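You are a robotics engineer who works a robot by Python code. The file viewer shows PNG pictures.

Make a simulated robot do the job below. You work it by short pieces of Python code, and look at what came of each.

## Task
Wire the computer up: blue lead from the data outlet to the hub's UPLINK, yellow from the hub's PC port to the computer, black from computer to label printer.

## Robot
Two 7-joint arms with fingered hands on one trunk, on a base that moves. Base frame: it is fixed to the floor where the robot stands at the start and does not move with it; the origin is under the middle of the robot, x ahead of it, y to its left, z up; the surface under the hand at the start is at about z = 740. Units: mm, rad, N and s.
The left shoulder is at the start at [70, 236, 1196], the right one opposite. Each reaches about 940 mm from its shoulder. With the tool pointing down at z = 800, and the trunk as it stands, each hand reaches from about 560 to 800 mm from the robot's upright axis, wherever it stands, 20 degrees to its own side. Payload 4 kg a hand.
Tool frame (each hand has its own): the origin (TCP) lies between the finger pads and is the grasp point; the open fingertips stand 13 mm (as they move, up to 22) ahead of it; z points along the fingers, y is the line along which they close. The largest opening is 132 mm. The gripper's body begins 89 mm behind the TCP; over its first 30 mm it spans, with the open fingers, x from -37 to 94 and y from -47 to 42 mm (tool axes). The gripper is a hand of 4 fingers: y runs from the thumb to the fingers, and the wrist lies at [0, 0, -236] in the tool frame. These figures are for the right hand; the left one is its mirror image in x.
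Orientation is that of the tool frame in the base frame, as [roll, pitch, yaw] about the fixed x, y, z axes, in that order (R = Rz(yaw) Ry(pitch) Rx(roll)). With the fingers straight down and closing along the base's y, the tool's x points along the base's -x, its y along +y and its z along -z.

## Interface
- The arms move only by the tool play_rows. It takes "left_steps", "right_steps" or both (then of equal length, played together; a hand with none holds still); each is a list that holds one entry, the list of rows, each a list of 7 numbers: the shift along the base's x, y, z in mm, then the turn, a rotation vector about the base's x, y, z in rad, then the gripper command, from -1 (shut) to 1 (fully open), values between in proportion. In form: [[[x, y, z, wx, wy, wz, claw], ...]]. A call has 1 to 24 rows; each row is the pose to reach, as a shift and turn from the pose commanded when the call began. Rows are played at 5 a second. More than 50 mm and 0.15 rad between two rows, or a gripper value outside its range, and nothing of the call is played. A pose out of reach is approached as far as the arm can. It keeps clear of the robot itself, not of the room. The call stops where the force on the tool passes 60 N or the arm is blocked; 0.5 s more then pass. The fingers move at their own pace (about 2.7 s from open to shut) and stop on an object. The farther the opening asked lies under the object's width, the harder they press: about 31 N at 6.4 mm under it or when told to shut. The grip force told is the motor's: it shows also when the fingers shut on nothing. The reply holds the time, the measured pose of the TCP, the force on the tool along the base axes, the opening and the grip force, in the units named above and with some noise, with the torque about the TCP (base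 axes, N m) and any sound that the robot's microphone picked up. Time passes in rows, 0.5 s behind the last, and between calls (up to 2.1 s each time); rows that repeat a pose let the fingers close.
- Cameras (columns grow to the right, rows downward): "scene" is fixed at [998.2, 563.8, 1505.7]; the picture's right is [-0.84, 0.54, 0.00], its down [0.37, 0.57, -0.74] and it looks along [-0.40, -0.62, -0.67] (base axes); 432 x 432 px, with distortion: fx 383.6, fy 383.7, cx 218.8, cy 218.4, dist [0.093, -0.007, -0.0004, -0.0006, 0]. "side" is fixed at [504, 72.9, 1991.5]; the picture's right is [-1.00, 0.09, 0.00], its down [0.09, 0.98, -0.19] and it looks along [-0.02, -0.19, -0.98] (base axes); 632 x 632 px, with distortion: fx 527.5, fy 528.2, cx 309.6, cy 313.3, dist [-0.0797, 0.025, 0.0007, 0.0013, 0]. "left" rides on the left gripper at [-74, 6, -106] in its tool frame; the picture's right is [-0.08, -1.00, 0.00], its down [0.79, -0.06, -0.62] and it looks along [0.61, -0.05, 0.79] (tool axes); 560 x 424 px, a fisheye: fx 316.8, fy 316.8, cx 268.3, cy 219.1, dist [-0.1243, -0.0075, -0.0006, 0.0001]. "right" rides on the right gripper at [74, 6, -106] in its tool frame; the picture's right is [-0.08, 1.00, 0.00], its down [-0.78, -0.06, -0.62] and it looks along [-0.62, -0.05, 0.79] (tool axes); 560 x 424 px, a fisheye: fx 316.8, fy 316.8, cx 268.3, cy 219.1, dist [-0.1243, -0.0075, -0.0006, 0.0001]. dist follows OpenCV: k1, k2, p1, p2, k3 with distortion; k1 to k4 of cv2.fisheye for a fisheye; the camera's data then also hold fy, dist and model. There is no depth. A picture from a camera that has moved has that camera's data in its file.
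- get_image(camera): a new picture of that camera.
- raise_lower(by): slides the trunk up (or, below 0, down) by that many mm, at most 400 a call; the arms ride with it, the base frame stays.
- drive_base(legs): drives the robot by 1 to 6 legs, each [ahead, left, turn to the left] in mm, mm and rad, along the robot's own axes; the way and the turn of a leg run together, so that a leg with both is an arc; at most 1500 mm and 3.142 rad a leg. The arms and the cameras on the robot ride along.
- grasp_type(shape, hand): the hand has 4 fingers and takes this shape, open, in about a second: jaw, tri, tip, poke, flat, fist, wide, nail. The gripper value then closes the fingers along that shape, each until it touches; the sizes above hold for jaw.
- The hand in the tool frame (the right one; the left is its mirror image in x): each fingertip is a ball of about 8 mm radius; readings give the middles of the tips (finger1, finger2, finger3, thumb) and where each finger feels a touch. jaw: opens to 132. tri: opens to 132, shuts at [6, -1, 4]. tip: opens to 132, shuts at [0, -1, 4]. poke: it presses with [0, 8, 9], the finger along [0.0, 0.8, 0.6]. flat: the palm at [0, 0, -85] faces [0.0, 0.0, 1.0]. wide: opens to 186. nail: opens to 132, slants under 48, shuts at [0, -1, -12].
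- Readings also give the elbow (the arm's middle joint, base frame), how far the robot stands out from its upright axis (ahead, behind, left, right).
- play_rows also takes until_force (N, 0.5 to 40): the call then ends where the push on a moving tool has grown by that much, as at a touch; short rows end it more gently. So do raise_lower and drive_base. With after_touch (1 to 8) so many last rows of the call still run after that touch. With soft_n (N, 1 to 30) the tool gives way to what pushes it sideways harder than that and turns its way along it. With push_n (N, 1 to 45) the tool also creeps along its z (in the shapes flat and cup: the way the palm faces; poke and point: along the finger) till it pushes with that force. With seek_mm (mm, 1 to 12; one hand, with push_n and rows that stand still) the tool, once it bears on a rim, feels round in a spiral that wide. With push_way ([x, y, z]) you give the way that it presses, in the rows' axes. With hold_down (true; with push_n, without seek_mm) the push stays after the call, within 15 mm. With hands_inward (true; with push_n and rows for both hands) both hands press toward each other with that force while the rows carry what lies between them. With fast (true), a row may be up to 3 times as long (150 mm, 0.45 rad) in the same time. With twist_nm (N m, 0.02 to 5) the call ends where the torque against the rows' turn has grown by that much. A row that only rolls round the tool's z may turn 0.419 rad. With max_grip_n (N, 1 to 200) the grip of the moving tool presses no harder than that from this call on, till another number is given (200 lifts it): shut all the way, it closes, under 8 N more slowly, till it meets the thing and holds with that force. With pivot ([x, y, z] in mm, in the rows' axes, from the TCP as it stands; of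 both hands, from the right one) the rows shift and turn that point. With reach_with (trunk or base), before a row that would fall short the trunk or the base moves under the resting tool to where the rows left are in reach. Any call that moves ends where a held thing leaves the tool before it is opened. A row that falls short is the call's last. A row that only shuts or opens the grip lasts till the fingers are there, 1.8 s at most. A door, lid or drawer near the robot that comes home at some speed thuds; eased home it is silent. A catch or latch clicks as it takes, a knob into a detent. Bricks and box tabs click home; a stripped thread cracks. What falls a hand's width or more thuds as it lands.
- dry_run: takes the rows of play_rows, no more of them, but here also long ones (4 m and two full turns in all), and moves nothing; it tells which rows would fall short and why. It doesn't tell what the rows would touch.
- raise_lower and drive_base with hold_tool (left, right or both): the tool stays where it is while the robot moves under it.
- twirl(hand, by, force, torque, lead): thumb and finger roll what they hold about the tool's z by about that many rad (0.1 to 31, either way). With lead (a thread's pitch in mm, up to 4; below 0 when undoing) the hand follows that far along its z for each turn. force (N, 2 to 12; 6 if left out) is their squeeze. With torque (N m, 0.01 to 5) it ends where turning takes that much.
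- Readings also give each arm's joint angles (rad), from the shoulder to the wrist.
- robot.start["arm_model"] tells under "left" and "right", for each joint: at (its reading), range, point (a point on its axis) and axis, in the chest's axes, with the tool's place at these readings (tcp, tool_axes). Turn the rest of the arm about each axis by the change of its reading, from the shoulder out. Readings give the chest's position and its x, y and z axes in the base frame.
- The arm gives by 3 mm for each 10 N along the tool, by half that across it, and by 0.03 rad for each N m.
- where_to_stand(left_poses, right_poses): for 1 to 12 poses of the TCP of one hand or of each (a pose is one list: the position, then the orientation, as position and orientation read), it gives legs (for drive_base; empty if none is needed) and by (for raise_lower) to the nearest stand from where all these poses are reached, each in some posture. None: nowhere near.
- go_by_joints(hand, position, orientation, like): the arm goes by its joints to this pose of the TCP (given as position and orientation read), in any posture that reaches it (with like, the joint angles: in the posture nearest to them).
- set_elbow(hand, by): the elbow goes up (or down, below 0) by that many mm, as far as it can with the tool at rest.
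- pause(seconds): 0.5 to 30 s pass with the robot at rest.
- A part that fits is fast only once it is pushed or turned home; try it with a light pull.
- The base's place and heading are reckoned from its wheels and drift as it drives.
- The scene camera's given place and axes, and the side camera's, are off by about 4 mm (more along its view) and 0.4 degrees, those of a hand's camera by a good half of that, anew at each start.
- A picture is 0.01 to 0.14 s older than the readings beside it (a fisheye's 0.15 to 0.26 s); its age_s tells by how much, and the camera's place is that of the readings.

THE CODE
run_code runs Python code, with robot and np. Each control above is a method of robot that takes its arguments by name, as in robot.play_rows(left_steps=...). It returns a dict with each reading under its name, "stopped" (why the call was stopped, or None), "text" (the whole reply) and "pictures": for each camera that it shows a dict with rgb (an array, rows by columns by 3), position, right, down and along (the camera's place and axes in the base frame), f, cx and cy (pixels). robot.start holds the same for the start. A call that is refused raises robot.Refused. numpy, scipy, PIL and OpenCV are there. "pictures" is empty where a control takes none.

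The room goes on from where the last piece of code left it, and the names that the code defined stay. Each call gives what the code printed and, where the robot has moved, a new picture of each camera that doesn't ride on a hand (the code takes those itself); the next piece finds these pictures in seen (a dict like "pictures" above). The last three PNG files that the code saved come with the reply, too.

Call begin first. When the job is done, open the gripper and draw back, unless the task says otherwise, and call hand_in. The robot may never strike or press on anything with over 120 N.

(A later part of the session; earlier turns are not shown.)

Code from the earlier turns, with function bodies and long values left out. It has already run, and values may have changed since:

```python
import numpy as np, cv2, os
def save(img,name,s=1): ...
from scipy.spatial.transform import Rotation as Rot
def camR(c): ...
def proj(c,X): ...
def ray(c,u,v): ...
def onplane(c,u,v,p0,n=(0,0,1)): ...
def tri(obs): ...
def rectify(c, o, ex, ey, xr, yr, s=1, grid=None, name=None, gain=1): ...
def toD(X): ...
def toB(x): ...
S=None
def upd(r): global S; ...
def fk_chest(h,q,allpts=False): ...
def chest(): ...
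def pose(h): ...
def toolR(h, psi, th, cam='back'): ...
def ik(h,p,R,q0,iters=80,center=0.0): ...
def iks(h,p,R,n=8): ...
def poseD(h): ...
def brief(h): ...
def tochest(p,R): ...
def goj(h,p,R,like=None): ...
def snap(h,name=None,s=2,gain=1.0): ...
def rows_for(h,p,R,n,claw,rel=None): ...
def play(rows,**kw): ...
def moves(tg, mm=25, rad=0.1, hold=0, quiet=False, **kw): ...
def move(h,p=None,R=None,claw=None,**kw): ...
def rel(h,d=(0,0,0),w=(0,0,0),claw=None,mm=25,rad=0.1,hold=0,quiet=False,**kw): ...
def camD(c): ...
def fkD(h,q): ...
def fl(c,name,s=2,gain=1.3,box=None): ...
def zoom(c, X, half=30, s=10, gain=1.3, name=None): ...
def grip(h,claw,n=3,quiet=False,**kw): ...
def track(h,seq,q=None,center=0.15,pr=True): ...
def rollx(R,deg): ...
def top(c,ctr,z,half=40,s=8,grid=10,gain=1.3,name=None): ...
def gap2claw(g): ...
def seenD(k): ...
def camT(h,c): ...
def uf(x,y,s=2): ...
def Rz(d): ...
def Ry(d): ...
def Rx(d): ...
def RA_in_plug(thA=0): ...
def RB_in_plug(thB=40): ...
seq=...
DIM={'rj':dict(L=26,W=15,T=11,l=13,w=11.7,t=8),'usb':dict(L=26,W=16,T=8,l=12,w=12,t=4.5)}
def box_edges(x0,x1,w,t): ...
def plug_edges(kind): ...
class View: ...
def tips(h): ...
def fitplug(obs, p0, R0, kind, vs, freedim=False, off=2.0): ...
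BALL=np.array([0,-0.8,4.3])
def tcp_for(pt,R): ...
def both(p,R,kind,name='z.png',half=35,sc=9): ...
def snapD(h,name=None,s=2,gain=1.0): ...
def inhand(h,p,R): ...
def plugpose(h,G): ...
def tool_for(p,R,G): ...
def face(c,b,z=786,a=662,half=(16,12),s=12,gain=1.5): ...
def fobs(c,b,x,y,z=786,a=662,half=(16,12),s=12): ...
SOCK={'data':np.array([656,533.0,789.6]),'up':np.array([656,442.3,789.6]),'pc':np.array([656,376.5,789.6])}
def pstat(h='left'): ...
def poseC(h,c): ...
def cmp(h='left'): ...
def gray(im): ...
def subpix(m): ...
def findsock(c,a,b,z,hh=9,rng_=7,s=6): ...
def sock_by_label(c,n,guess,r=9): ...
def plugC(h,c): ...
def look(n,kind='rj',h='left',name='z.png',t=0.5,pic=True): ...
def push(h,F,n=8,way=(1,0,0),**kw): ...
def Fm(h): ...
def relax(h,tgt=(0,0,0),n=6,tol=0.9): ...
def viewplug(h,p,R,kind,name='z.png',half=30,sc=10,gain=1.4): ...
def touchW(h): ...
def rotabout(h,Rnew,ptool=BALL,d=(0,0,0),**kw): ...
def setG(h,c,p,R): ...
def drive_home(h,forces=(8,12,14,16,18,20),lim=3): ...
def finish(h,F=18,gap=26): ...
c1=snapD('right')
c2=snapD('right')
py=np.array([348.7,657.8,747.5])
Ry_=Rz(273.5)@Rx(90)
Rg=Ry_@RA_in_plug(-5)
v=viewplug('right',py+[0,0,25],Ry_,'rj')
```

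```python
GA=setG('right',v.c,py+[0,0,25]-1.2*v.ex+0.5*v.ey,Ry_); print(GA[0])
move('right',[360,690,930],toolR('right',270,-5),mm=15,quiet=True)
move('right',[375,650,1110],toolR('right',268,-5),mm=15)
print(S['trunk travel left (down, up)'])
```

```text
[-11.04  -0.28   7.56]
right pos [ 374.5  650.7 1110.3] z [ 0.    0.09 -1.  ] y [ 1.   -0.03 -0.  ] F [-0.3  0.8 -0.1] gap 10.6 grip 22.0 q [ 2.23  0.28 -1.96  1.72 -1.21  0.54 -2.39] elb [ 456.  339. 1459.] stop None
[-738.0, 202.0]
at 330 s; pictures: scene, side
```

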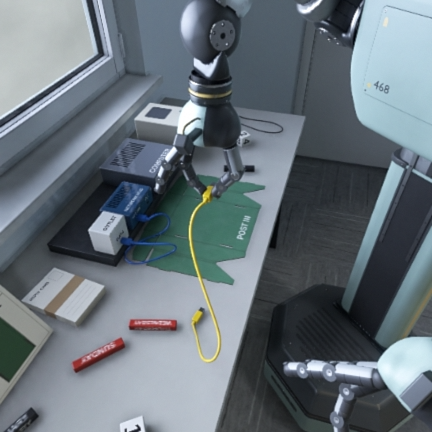

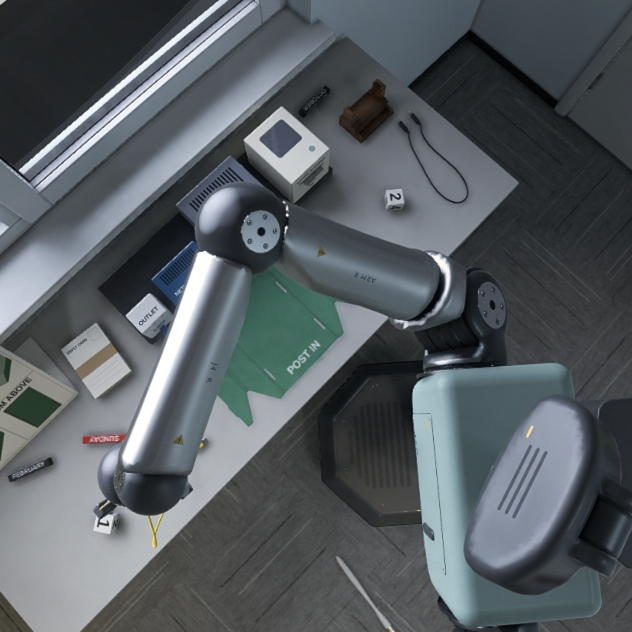

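```python
move('right',[385,600,1160],toolR('right',266,-5),mm=12)
up=min(200,S['trunk travel left (down, up)'][1]-3)
r=upd(robot.raise_lower(by=up)); brief('right'); upd(robot.pause(seconds=1.5))
```

```text
right pos [ 385.6  600.1 1160.1] z [ 0.01  0.09 -1.  ] y [ 1.   -0.08  0.  ] F [ 1.2  0.6 -0.3] gap 10.9 grip 22.2 q [ 2.4   0.39 -1.99  1.85 -1.21  0.64 -2.34] elb [ 456.  285. 1493.] stop None
right pos [ 384.7  601.6 1357.5] z [ 0.01  0.08 -1.  ] y [ 1.   -0.08  0.  ] F [ 0.4 -0.6 -0.1] gap 10.9 grip 22.0 q [ 2.4   0.39 -1.99  1.85 -1.22  0.64 -2.34] elb [ 454.  284. 1691.] stop None
at 338 s; pictures: scene, side
```

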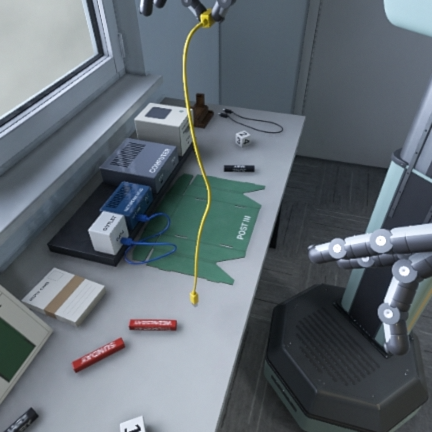

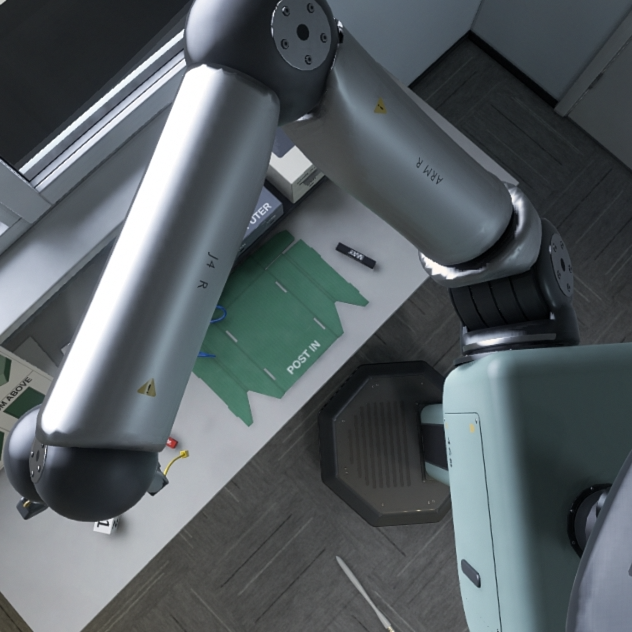

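```python
print(tri([(seenD('scene'),194,299),(seenD('side'),185,454)]))
move('right',[355,565,1385],toolR('right',262,-5),mm=8)
r=upd(robot.drive_base(legs=[[0,0,-0.42],[0,0,-0.425]])); print(r['stopped'],r['robot x, y, heading']); brief('right'); brief('left')
upd(robot.pause(seconds=2))
```

```text
(array([406.45, 675.34, 830.86]), [0.16, 0.16])
right pos [ 354.9  564.6 1386.2] z [ 0.02  0.09 -1.  ] y [ 0.99 -0.13  0.01] F [ 0.9 -0.2 -0.1] gap 10.9 grip 22.3 q [ 2.51  0.43 -1.96  1.99 -1.19  0.71 -2.17] elb [ 445.  250. 1714.] stop None
None [214.9, 183.7, -0.872]
right pos [ 445.4  201.4 1385.5] z [ 0.07  0.04 -1.  ] y [ 0.55 -0.83  0.01] F [ 0.2 -0.4 -0.3] gap 10.9 grip 21.9 q [ 2.51  0.43 -1.96  1.99 -1.19  0.71 -2.17] elb [ 269.  -74. 1716.] stop None
left pos [ 574.9  636.1 1238.6] z [ 0.56 -0.01 -0.82] y [-0.01 -1.    0.  ] F [ 0.4 -0.3  0.1] gap 26.4 grip 0.0 q [ 2.01  1.26 -1.93  2.12 -1.15 -0.3   0.79] elb [ 199.  838. 1505.] stop None
at 348 s; pictures: scene, side
```

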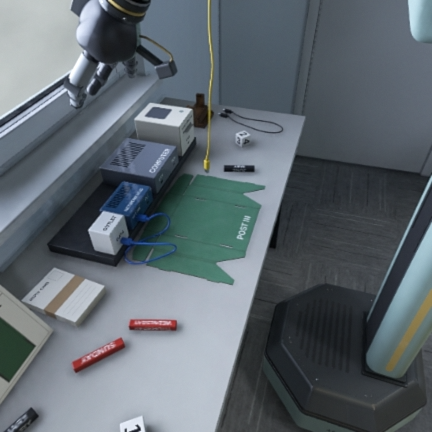

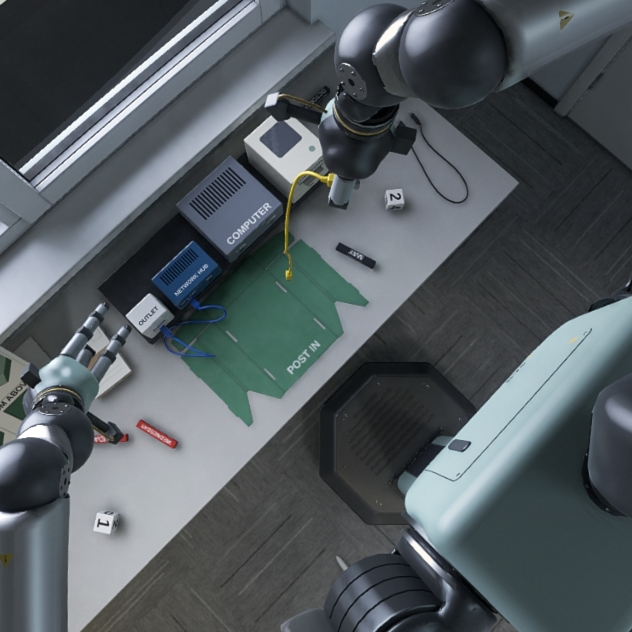

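```python
r=upd(robot.raise_lower(by=-100))
move('right',[415,205,1235],toolR('right',215,0),mm=8,quiet=True)
r=upd(robot.raise_lower(by=-100))
move('right',[440,250,1070],toolR('right',205,5),mm=10,quiet=True)
Rp=Rz(200)@Ry(20)@Rx(45)
move('right',*tool_for([460,278,1025],Rp,GA),mm=12,hold=1)
for p_,R_ in seq:
    r=move('left',p_,R_,claw=gap2claw(26),quiet=True)
    if r['stopped']: break
p1,R1=plugpose('right',GA)
RB=R1@RB_in_plug(42)
move('left',tcp_for(p1+R1@np.array([-20,0,0]),RB)-RB[:,2]*40,RB,mm=15,hold=3,until_force=4)
def both(p,R,kind,name='z.png',half=30,sc=10):
    # both views expressed in the frame given by the right camera's picture / the left camera's picture
    cl=snapD('left'); cr=snapD('right')
    vs=[View(cr,p-R[:,0]*10,half,sc),View(cl,p-R[:,0]*10,half,sc)]
    raw=np.hstack([v.im.copy() for v in vs])
    for v in vs: v.draw(plug_edges(kind),p,R)
    for v,h in zip(vs,['right','left']):
        ph,Rh=poseC(h,v.c)
        for t in np.array(S[h+'_fingertips'])[[1,3]]: v.ball(ph+Rh@t,col=(0,255,0))
    save(np.vstack([raw,np.hstack([v.im for v in vs])]),name)
    return vs
vs=both(p1,R1,'rj')
```

```text
right pos [ 468.4  274.1 1033.5] z [ 0.11  0.72 -0.69] y [ 0.46 -0.65 -0.6 ] F [ 0.1 -0.5  0.3] gap 10.9 grip 21.7 q [ 1.88  0.86 -1.99  2.18 -0.49  0.14 -2.22] elb [ 307. -197. 1323.] stop None
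left pos [ 488.1  311.5 1065.2] z [-0.25 -0.59 -0.77] y [ 0.02  0.79 -0.61] F [ 0.2  0.7 -0.1] gap 26.4 grip 0.1 q [ 1.94  0.68 -1.92  1.8  -0.81  0.72 -1.85] elb [ 345.  709. 1357.] stop None
at 377 s; pictures: scene, side, z.png
```

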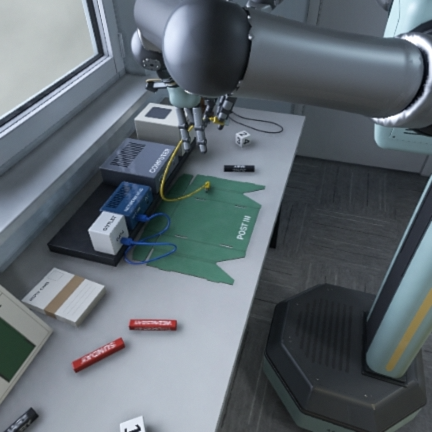

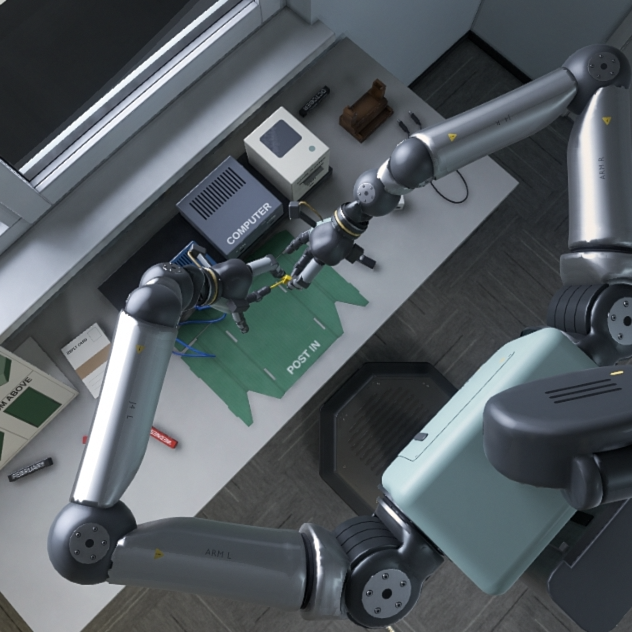

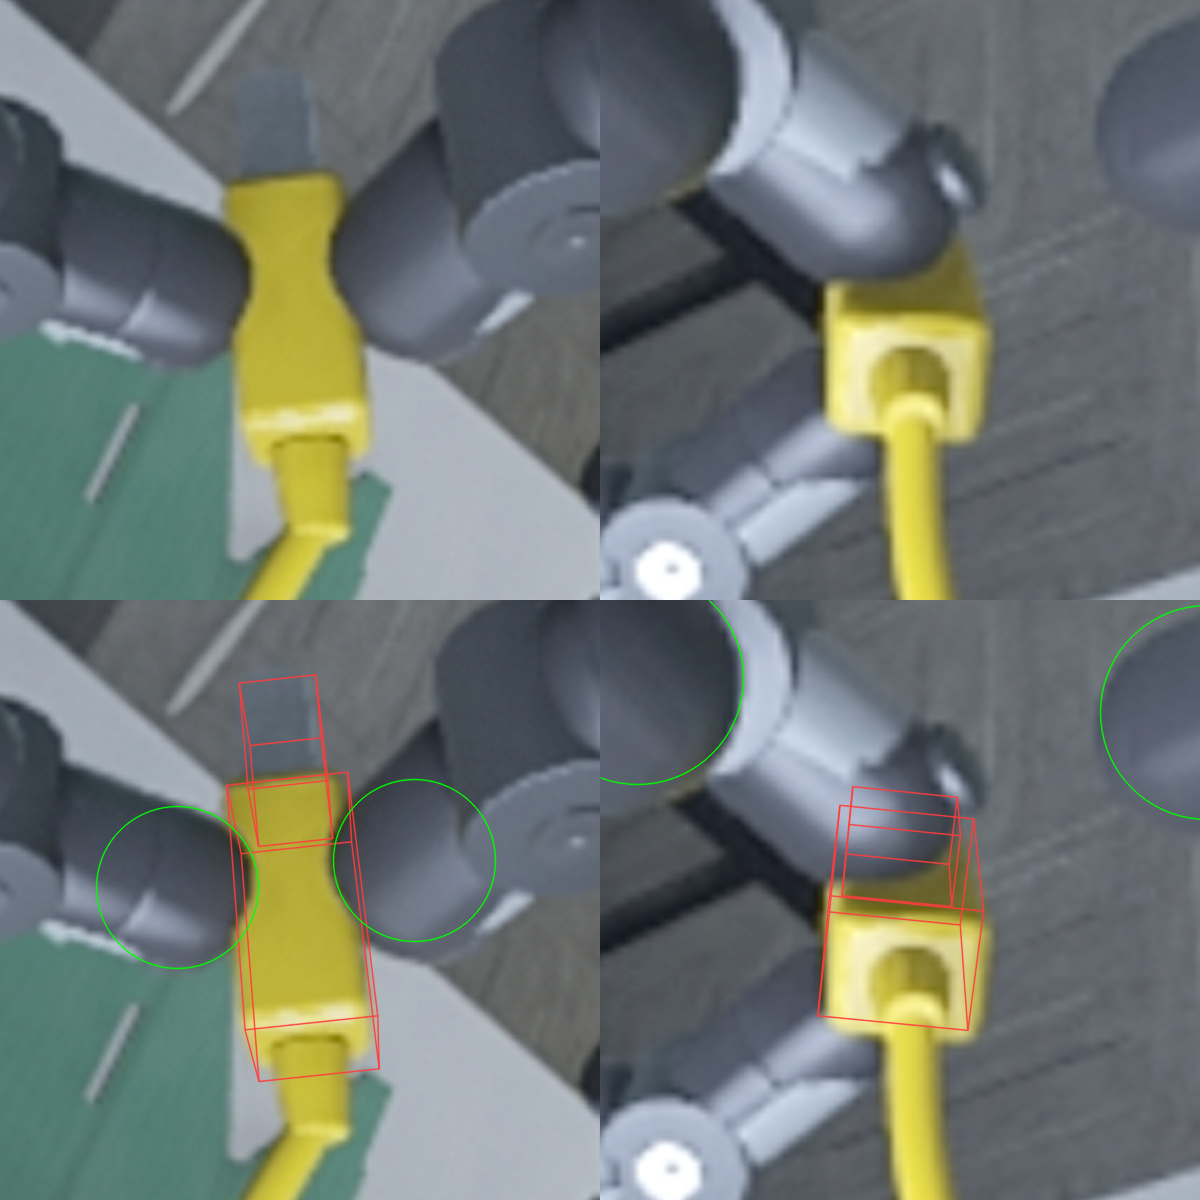

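```python
def ho_obs(r6,l5):
    k0=[(0,1,-1,'b'),(0,1,1,'b'),(-1,1,-1,'b'),(-1,1,1,'b'),(-1,-1,-1,'b'),(-1,-1,1,'b')]
    k1=[(-1,1,1,'b'),(-1,-1,1,'b'),(-1,-1,-1,'b'),(-1,1,-1,'b'),(0,-1,1,'b')]
    return [(0,k,p) for k,p in zip(k0,r6) if p]+[(1,k,p) for k,p in zip(k1,l5) if p]
p1,R1,of=fitplug(ho_obs([(224,184),(340,172),(241,418),(370,405),(254,466),(370,455)],[(226,308),(392,318),(378,444),(224,433),(358,232)]),p1,R1,'rj',vs,True,off=1.0)
def approach(p1,R1,of,vs,XB=-20,th=42,yaw=0,gap=24):
    # plug as the left picture sees it -> relative move
    pl=p1+of[2]*vs[1].ex-of[3]*vs[1].ey
    ph,Rh=poseC('left',vs[1].c)
    RB=R1@Rz(yaw)@RB_in_plug(th); tgt=tcp_for(pl+R1@np.array([XB,0,0]),RB)
    rel('left',tgt-RB[:,2]*15-ph,Rot.from_matrix(RB@Rh.T).as_rotvec(),claw=gap2claw(gap),mm=8,hold=1,quiet=True)
    rel('left',RB[:,2]*15,mm=4,hold=2,until_force=2.5)
    return pl
pl=approach(p1,R1,of,vs,XB=-20.5,yaw=-1)
vs=both(pl,R1,'rj')
```

```text
dp [ 0.17  0.47 -0.76] rot(deg; roll,pitch,yaw) [-0.68 -0.16  4.41] dims [24.43 14.83 12.07] offs [ 0.36 -0.07 -0.91  1.08] rms 0.2760001889599725
left pos [ 481.   287.3 1032.5] z [-0.25 -0.61 -0.75] y [-0.05  0.79 -0.62] F [ 1.   0.6 -0.1] gap 24.2 grip 0.1 q [ 1.85  0.65 -1.91  1.81 -0.76  0.64 -1.78] elb [ 359.  700. 1330.] stop None
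at 380 s; pictures: scene, side, z.png
```

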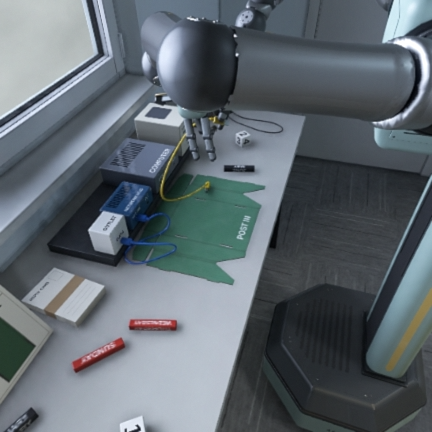

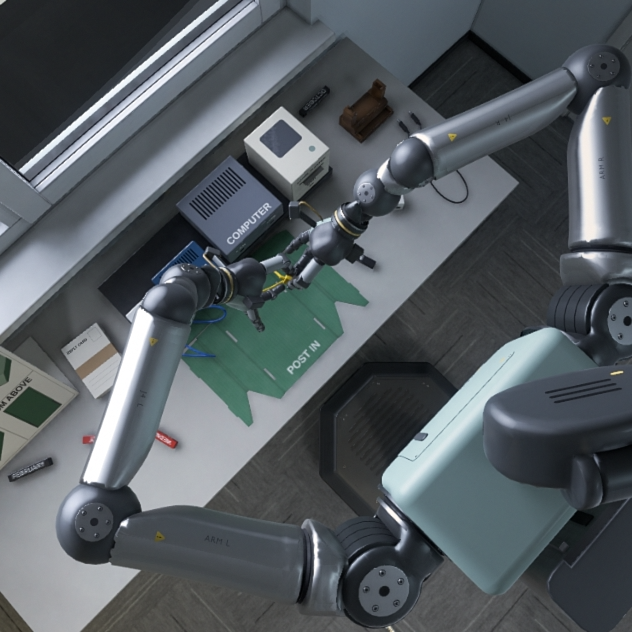

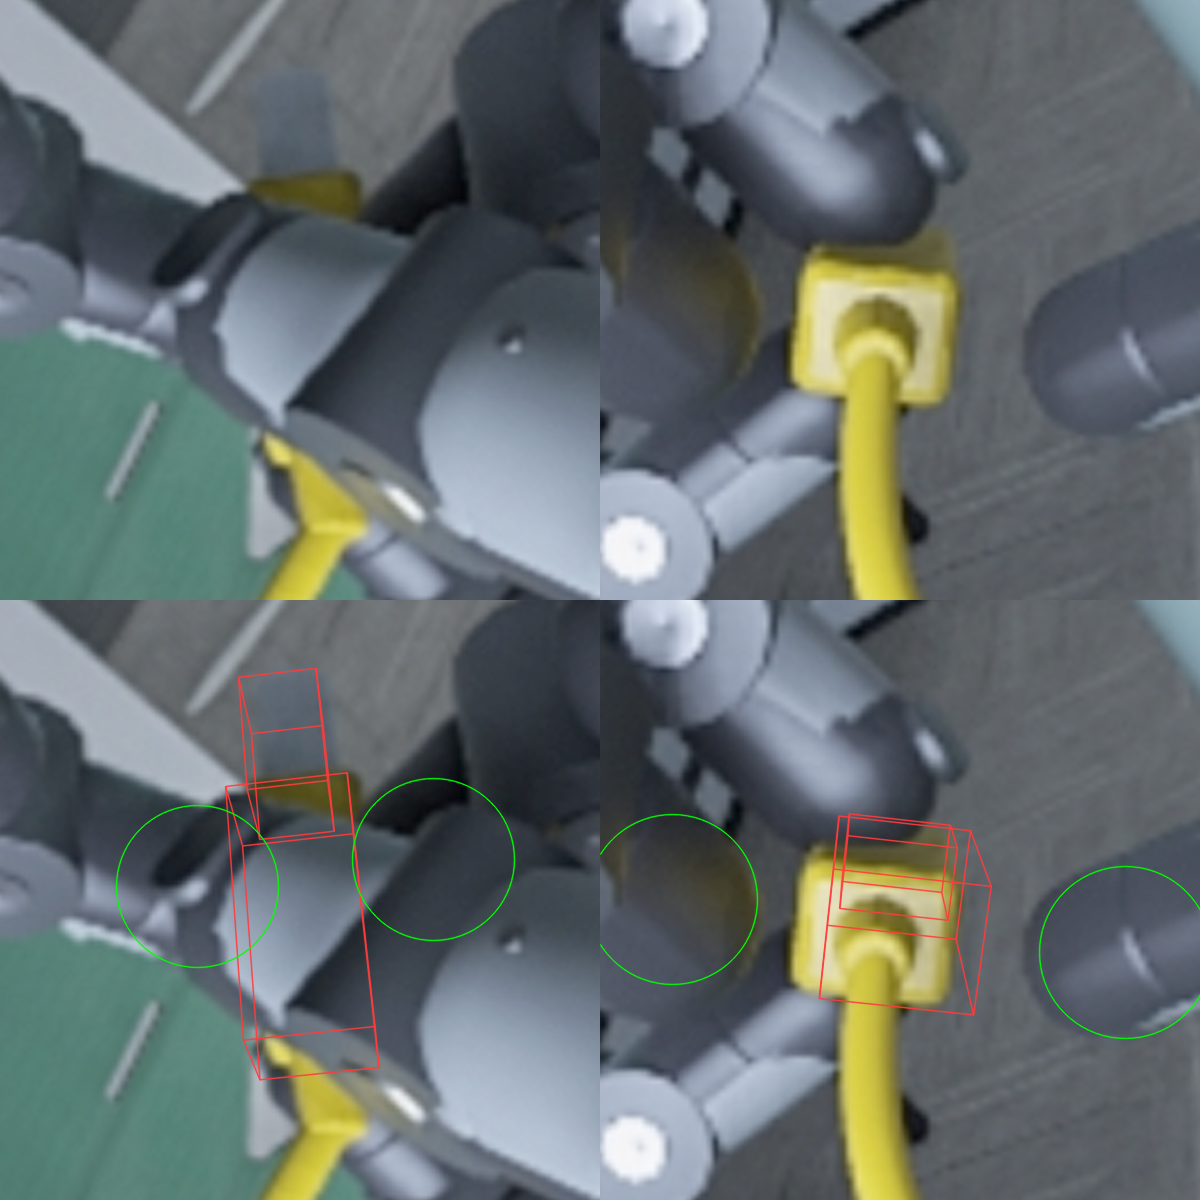

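```python
DIM['rj'].update(L=24.7)
def swap(R1,minw=9,cmd=6):
    grip('left',gap2claw(cmd),n=4,max_grip_n=30)
    if S['left_finger_gap']>minw and S.get('left_touch'):
        grip('right',gap2claw(24),n=3,quiet=True)
        rel('right',R1@np.array([18,8,0]),mm=8,quiet=True)
        rel('right',R1@np.array([0,50,0]),mm=12,hold=2)
        print(S['left_fingertips'],S['left_finger_gap'],S['left_grasp_force'],S.get('left_touch'))
    else: print('NOT HELD')
rel('left',R1@np.array([1.3,1.5,0]),hold=1,quiet=True)
swap(R1)
pl2=pl+R1@np.array([0,2.3,0.5])
vs=both(pl2,R1,'rj',half=25,sc=12)
```

```text
left claw -0.9090909090909091 gap 12.2 grip 30.2 [[-22.8, 84.7, 0.9], [0.2, 11.9, 4.2], [23.1, 79.9, 1.7], [0.7, -12.9, 2.0]] {'left_touch': [None, [-0.6, 6.9, 4.2], None, [0.6, -7.3, 3.4]], 'right_touch': [None, [0.5, 6.0, 3.6], None, [0.1, -5.9, 3.3]]} None
right pos [ 458.2  226.1 1068. ] z [ 0.11  0.72 -0.68] y [ 0.46 -0.65 -0.61] F [-0.5 -0.8  0.8] gap 24.7 grip 0.1 q [ 1.96  1.02 -1.97  2.24 -0.58  0.25 -2.24] elb [ 261. -237. 1327.] stop None
[[-22.1, 78.3, 4.4], [0.2, 11.9, 4.2], [22.7, 76.9, 3.4], [0.7, -12.9, 2.0]] 12.3 30.6 [None, [-0.2, 7.1, 3.5], None, [0.0, -6.6, 2.9]]
at 387 s; pictures: scene, side, z.png
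```

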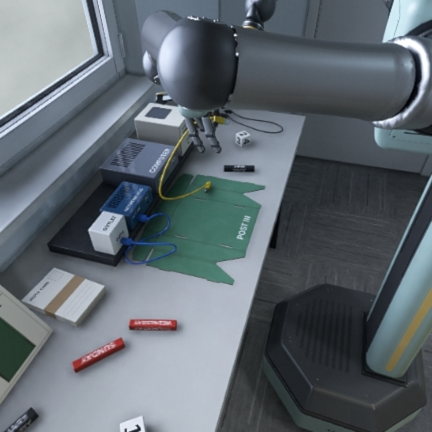

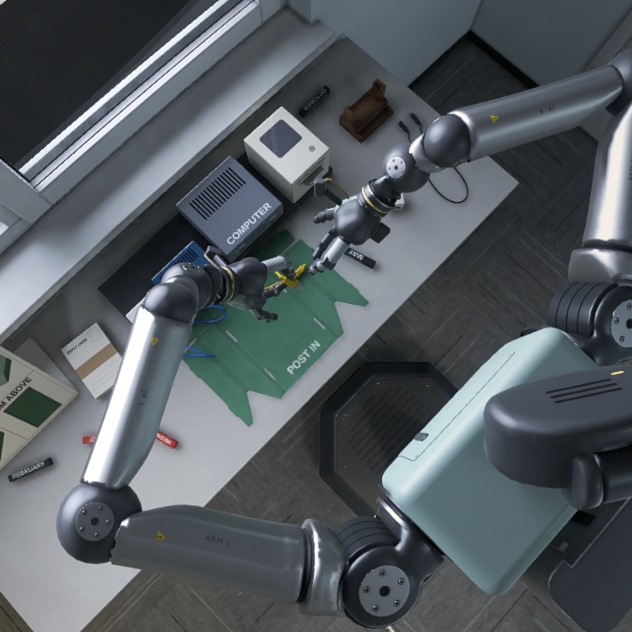

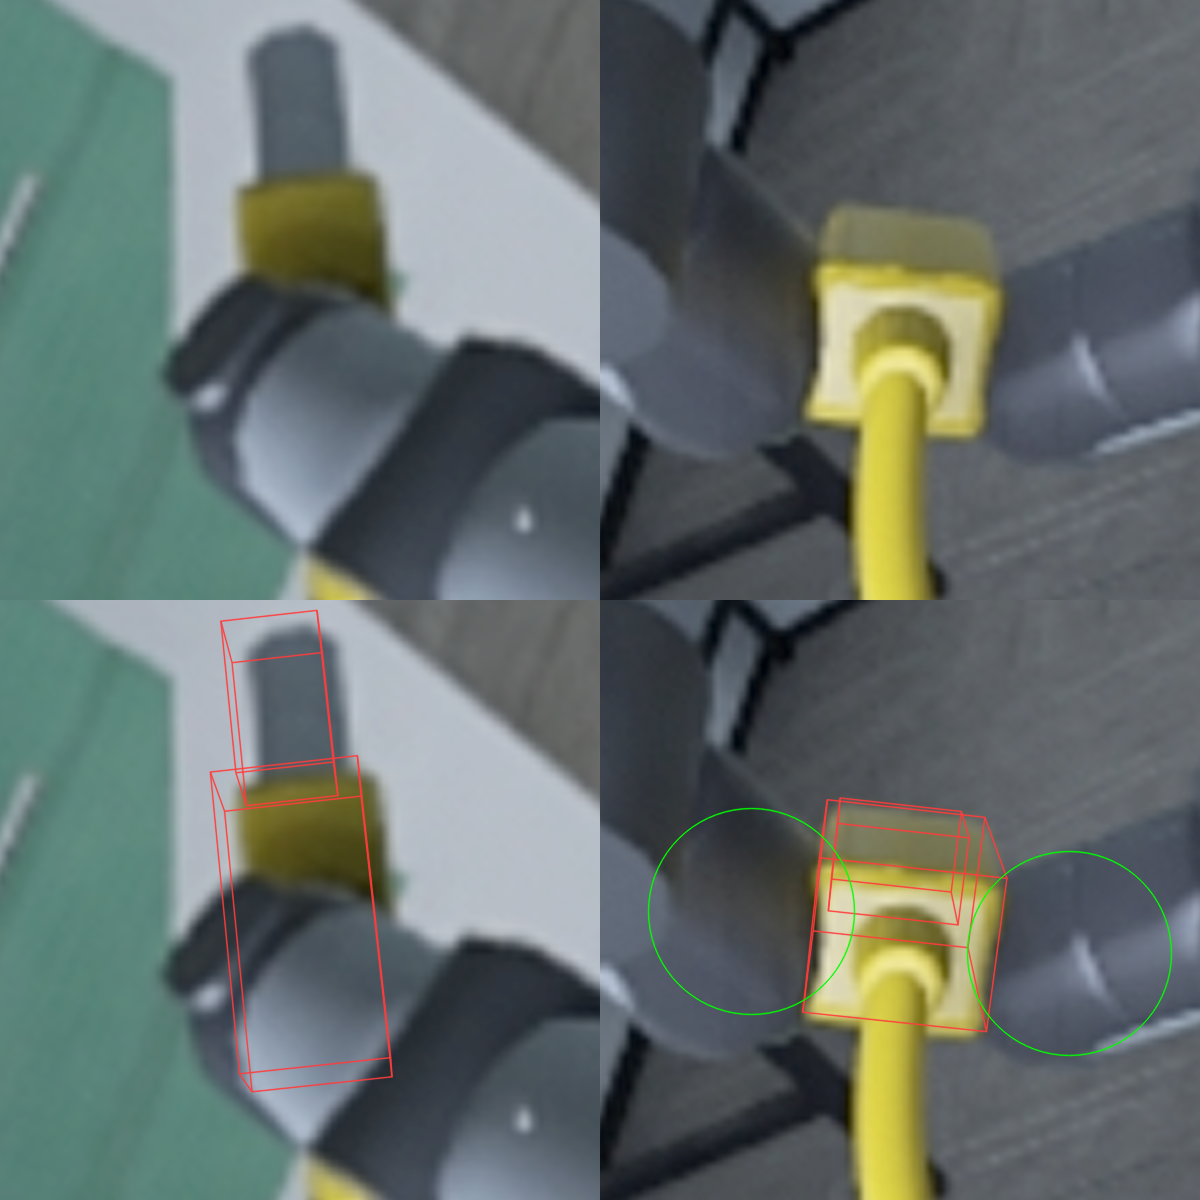

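```python
G=setG('left',vs[1].c,pl2-0.5*vs[1].ey-R1[:,0]*0.8,R1@Rx(-0.6)); print(G[1].T@(BALL-G[0]))
move('right',[480,30,1090],None,quiet=True)
for p_,R_ in [([480,350,1010],Rz(-120)@Ry(10)@Rx(20)),([480,400,970],Rz(-80)@Ry(5)@Rx(5)),([490,420,900],Rz(-40)),([540,390,840],Rz(0))]:
    r=move('left',*tool_for(p_,R_,G),mm=20,quiet=True)
    if r['stopped']: break
brief('left'); upd(robot.pause(seconds=0.5))
cl=snapD('left'); fl(cl,'l1.png')
```

```text
[-18.57  -0.42  -0.91]
left pos [517.1 390.1 844.8] z [ 0.66 -0.08 -0.74] y [-0.07 -1.    0.05] F [-0.1 -0.   0.3] gap 12.5 grip 30.3 q [ 1.21  0.71 -1.76  2.13 -0.87 -1.13  0.98] elb [ 334.  718. 1155.] stop None
at 398 s; pictures: scene, side, l1.png
```

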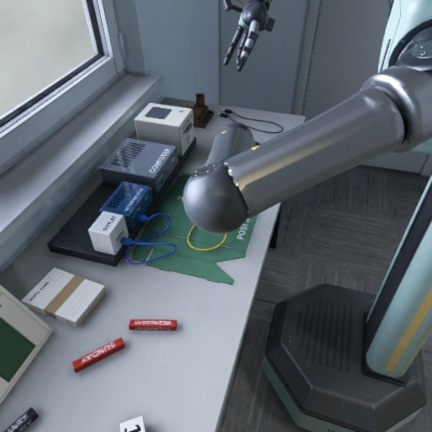

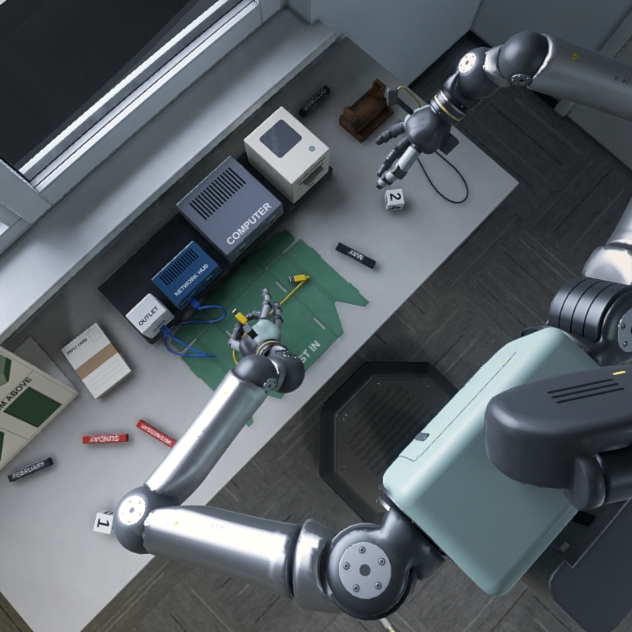

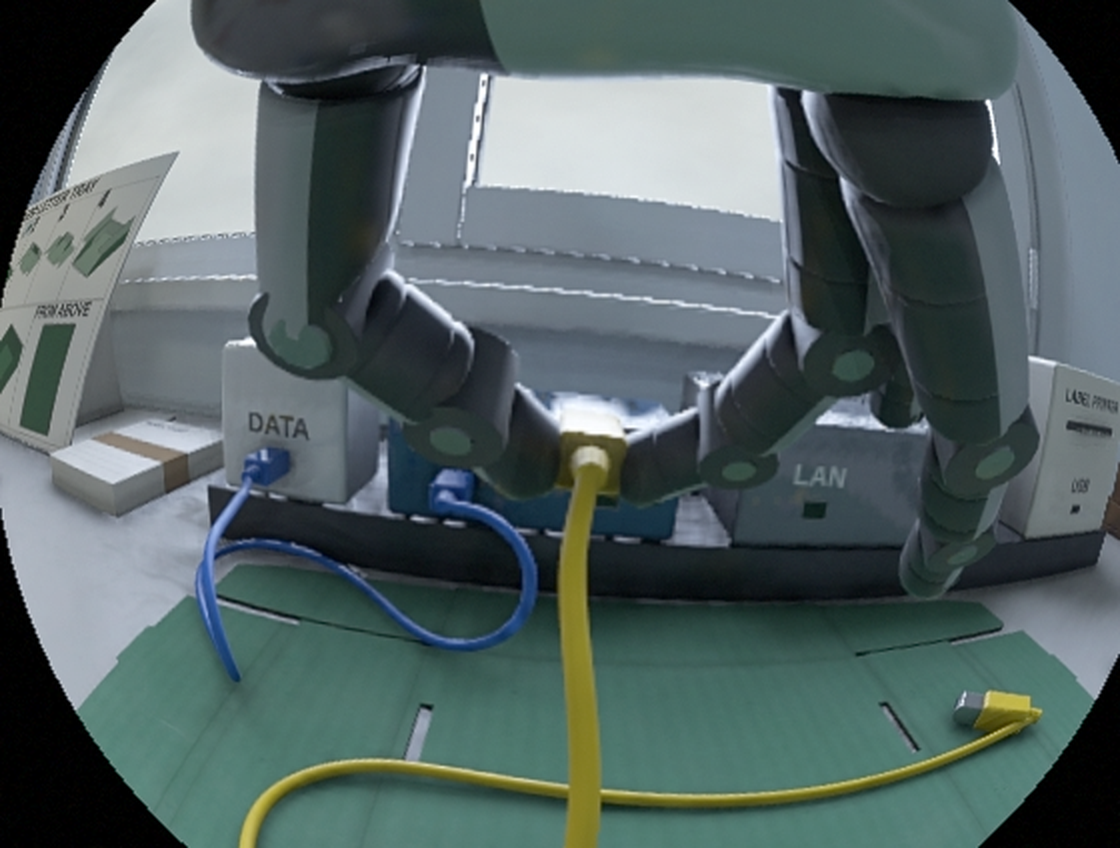

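```python
SOCK['lan']=np.array([659,274.,789.3]); SOCK['usb']=np.array([659,174.,789.3]); SOCK['prn']=np.array([659,38.,789.3])
for k in SOCK: SOCK[k][0]=659
cs=[]
for p_ in [[600,420,845],[600,310,845],[610,250,845]]:
    move('left',*tool_for(p_,Rz(0),G),mm=15,hold=3,quiet=True); cs.append(snapD('left'))
for n in ['pc','lan','usb']:
    ob=[]
    for c in cs:
        X,m=findsock(c,659,SOCK[n][1],789,9 if n!='usb' else 5.5); print(n,X,round(m,2))
        if m>0.75: ob.append((c,)+tuple(proj(c,X)))
    if len(ob)>1: print('  ',tri(ob))
```

```text
pc [659.   373.46 789.11] 0.85
pc [659.   373.42 788.16] 0.86
pc [659.   373.52 788.45] 0.84
   (array([658.93, 373.41, 788.6 ]), [0.5, 0.39, 0.12])
lan [659.   270.05 783.64] 0.52
lan [659.   271.08 788.39] 0.96
lan [659.   271.04 788.74] 0.97
   (array([659.24, 271.05, 788.46]), [0.15, 0.15])
usb [659.   171.02 789.85] 0.96
usb [659.   178.92 788.4 ] 0.34
usb [659.   170.73 788.94] 0.94
   (array([658.97, 170.83, 789.41]), [0.41, 0.41])
at 404 s; pictures: scene, side
```

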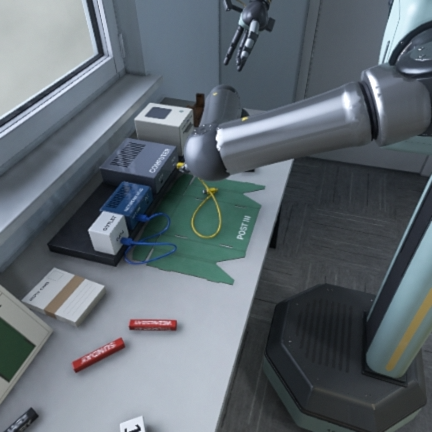

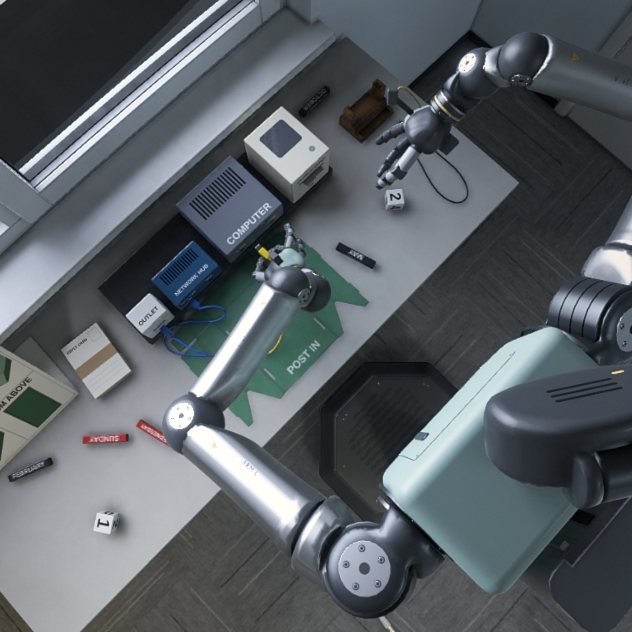

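```python
SOCK['pc']=np.array([659,373.4,788.7]); SOCK['lan']=np.array([659,271.0,788.7]); SOCK['usb']=np.array([659,170.8,789.0]); SOCK['prn']=np.array([659,35.5,789.0])
move('left',*tool_for([615,360,820],Rz(0),G),mm=15,quiet=True)
move('left',*tool_for(SOCK['pc']-[30,3,-3],np.eye(3),G),mm=8,quiet=True,until_force=3)
move('left',*tool_for(SOCK['pc']-[19,0,0],np.eye(3),G),mm=5,hold=2,until_force=3)
d=look('pc')
```

```text
left pos [618.9 371.3 790.7] z [ 0.67 -0.07 -0.74] y [-0.06 -1.    0.04] F [-0.2 -0.5 -0.2] gap 12.6 grip 30.2 q [ 1.26  0.56 -1.89  1.73 -0.53 -0.91  0.73] elb [ 364.  674. 1152.] stop None
plug [641.2 372.7 789.4] [ 0.5 -0.   0.3] sock [659.  372.8 790. ] 0.94 sock-nose [4.8 0.  0.6] F [-0.  -0.5  0.2]
at 410 s; pictures: scene, side, z.png
```

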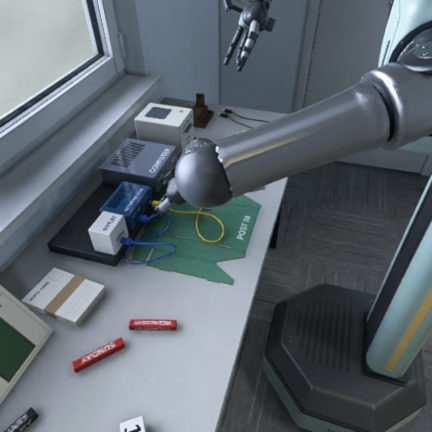

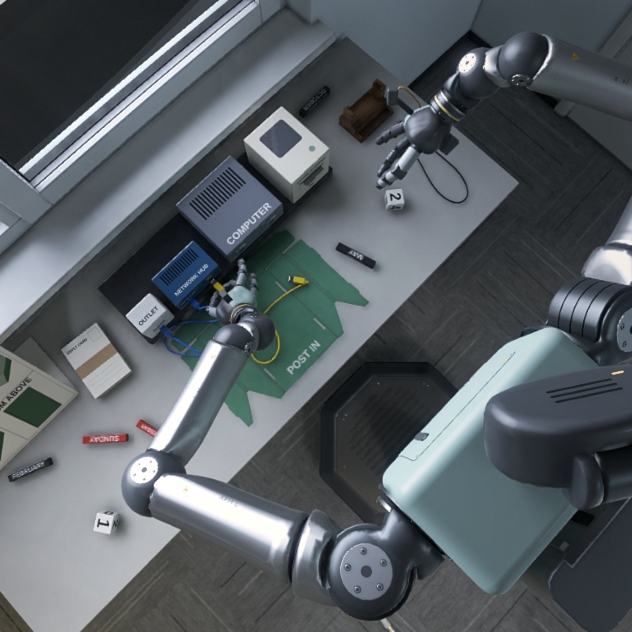

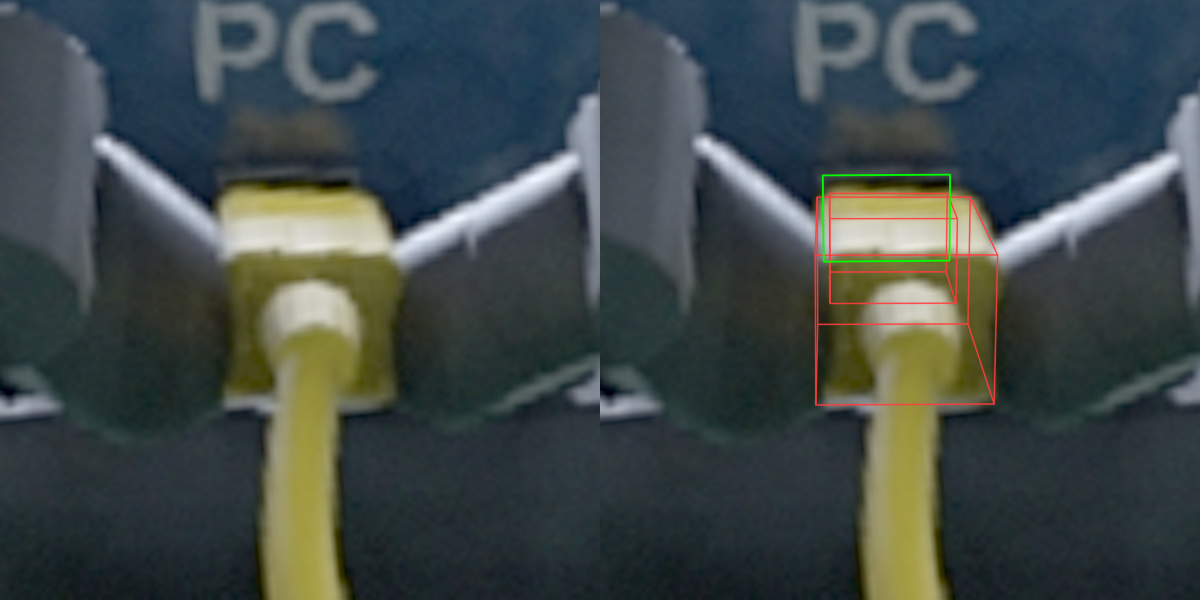

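```python
rel('left',[0,0.4,-0.2],hold=1,quiet=True)
rel('left',[13,0,0],mm=1,until_force=5,quiet=True); pstat()
d=look('pc')
if d[0]<-3: print(drive_home('left'))
```

```text
left pos [626.3 372.  790.6] z [ 0.67 -0.08 -0.74] y [-0.06 -1.    0.05] F [-0.7  0.3  1.2] gap 12.6 grip 29.9 q [ 1.27  0.55 -1.9   1.71 -0.53 -0.89  0.74] elb [ 367.  671. 1157.] stop stopped in row 11 (left hand): the force on the tool changed by as much as was asked; the commanded pose now lies on the row's line, as far along as the tool got
plug [647.7 373.  788.3] [ 0.3 -0.   0.4] F [-0.7  0.3  1.2] T [ 0.01 -0.01  0.02] gap 12.6 29.9 [None, [-0.3, 8.3, 3.5], None, [-0.2, -7.4, 1.5]] {} stopped in row 11 (left hand): the force on the tool changed by as much as was asked; the commanded pose now lies on the row's line, as far along as the tool got
plug [647.4 371.9 789.6] [0.4 0.  0.4] sock [659. 372. 790.] 0.93 sock-nose [-1.4 -0.   0.4] F [-0.3  0.6 -0.2]
at 413 s; pictures: scene, side, z.png
```

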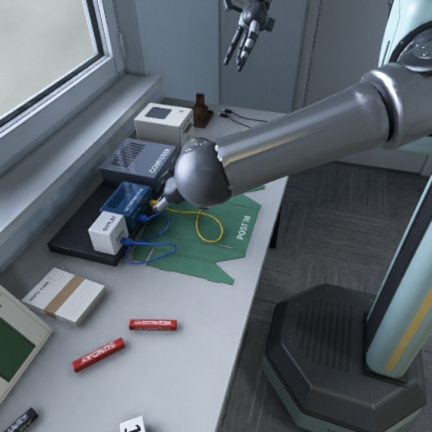

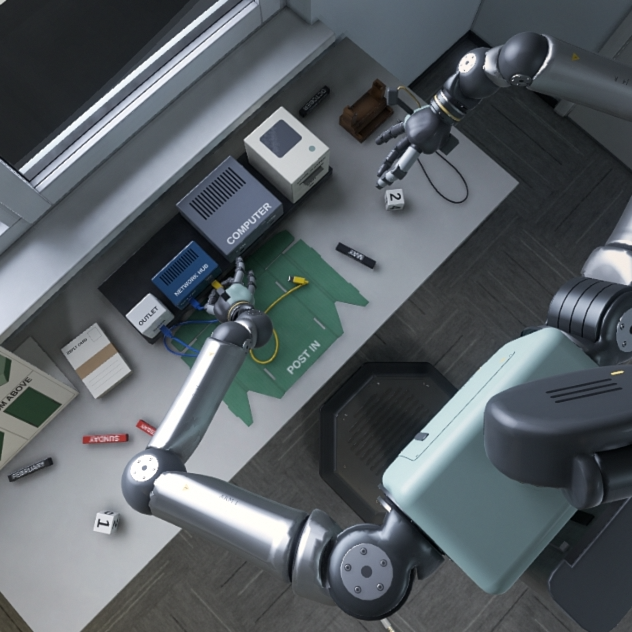

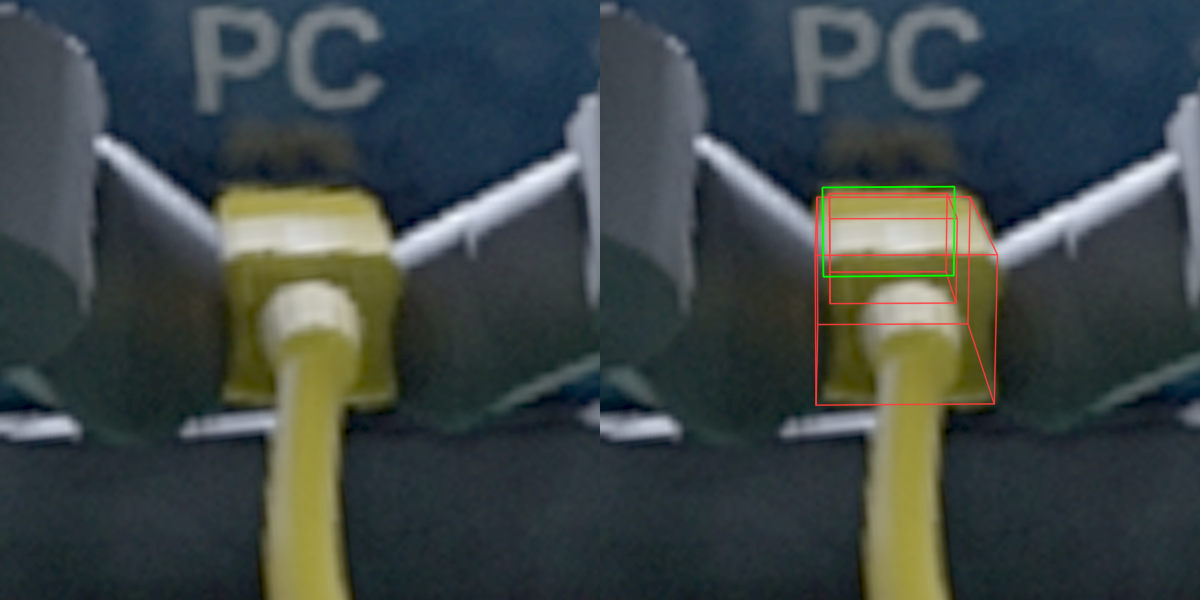

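```python
push('left',8,n=6); push('left',9,n=6)
d=look('pc')
```

```text
plug [650.9 373.8 789.4] [0.5 0.  0.4] F [-5.5  0.8  0.2] T [ 0.   -0.04  0.02] gap 12.6 29.9 [None, [-0.7, 8.1, 3.9], None, [-0.3, -6.8, 1.8]] {} None
plug [652.  372.9 789.4] [0.4 0.2 0.2] F [-7.7  1.9  0.5] T [-0.03 -0.03  0.02] gap 12.6 30.4 [None, [-0.6, 7.6, 4.2], None, [-0.2, -7.0, 2.9]] {} None
plug [652.3 373.2 787.3] [0.5 0.2 0.3] sock [659.  373.6 788.4] 0.92 sock-nose [-6.3  0.3  1.1] F [-8.5  2.3  0.3]
at 417 s; pictures: scene, side, z.png
```

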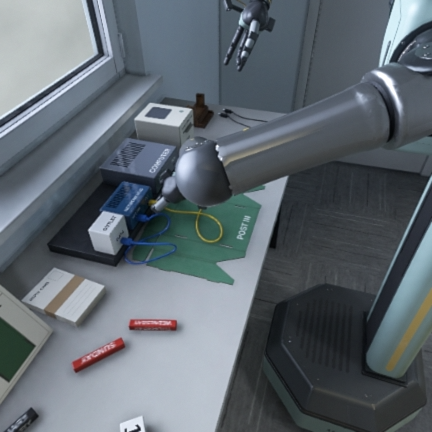

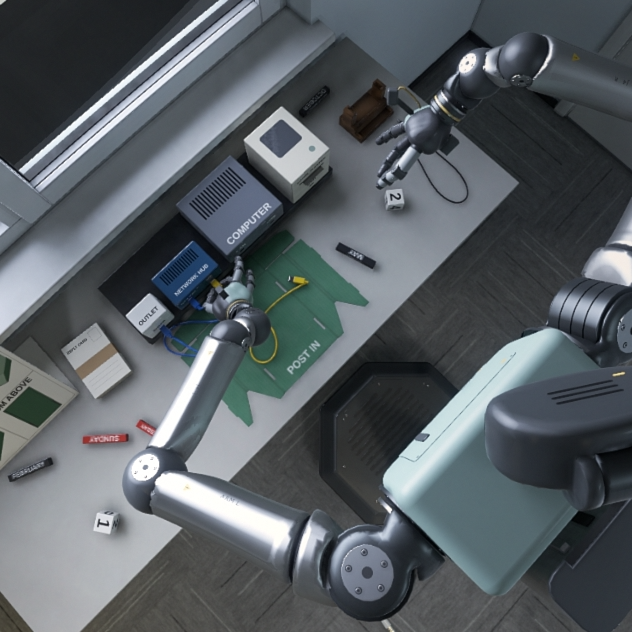

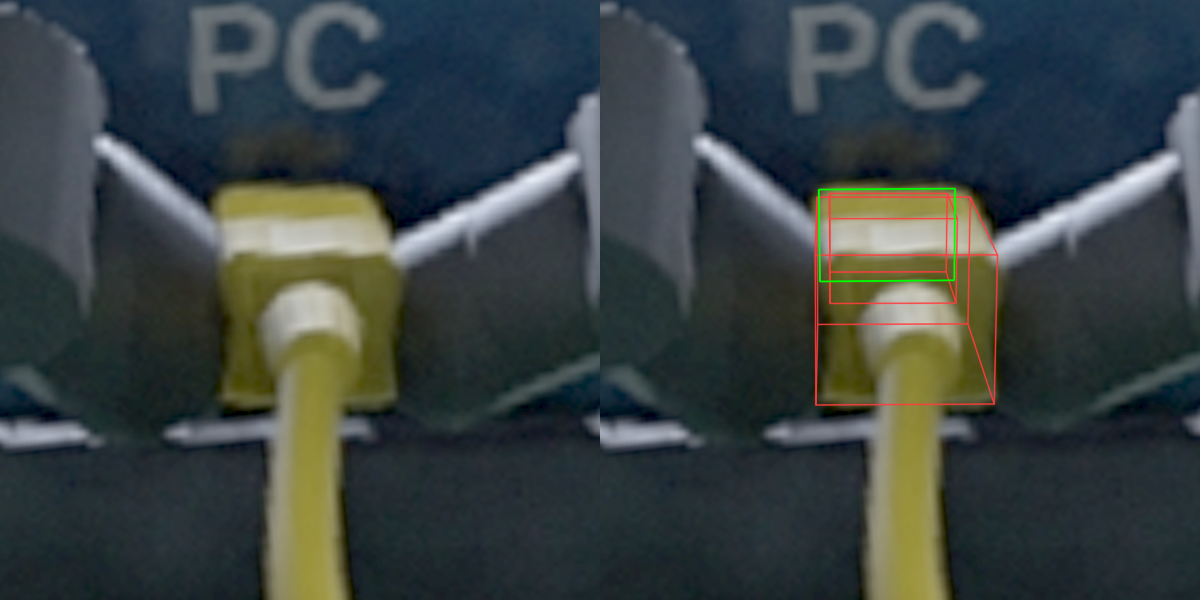

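```python
rel('left',[0,0.5,0.3],quiet=True)
ok=drive_home('left',(12,14,16,18,20)); print(ok)
d=look('pc')
```

```text
plug [653.5 372.9 788.7] [0.5 0.6 0.2] F [-10.4   1.   -0.2] T [-0.    0.03  0.04] gap 12.6 30.3 [None, [0.2, 7.9, 3.7], None, [0.4, -6.5, 3.0]] {} None
plug [654.3 372.9 788.5] [0.4 0.6 0. ] F [-13.1   1.4   0.3] T [-0.02  0.03  0.03] gap 12.6 29.9 [None, [-0.3, 7.8, 3.3], None, [-0.6, -6.9, 1.1]] {} None
plug [657.6 373.2 788.3] [ 0.5  0.8 -0. ] F [-11.7   1.    0.2] T [-0.02  0.02 -0.02] gap 12.6 29.6 [None, [0.2, 8.4, 3.7], None, [0.0, -7.5, 1.9]] {'heard': 'snap'} None
True
plug [658.5 373.9 789.2] [ 0.4  0.6 -0.1] sock [659.  373.7 789.9] 0.87 sock-nose [-12.5  -0.1   0.8] F [-13.1   1.4   0.2]
at 422 s; pictures: scene, side, z.png
```

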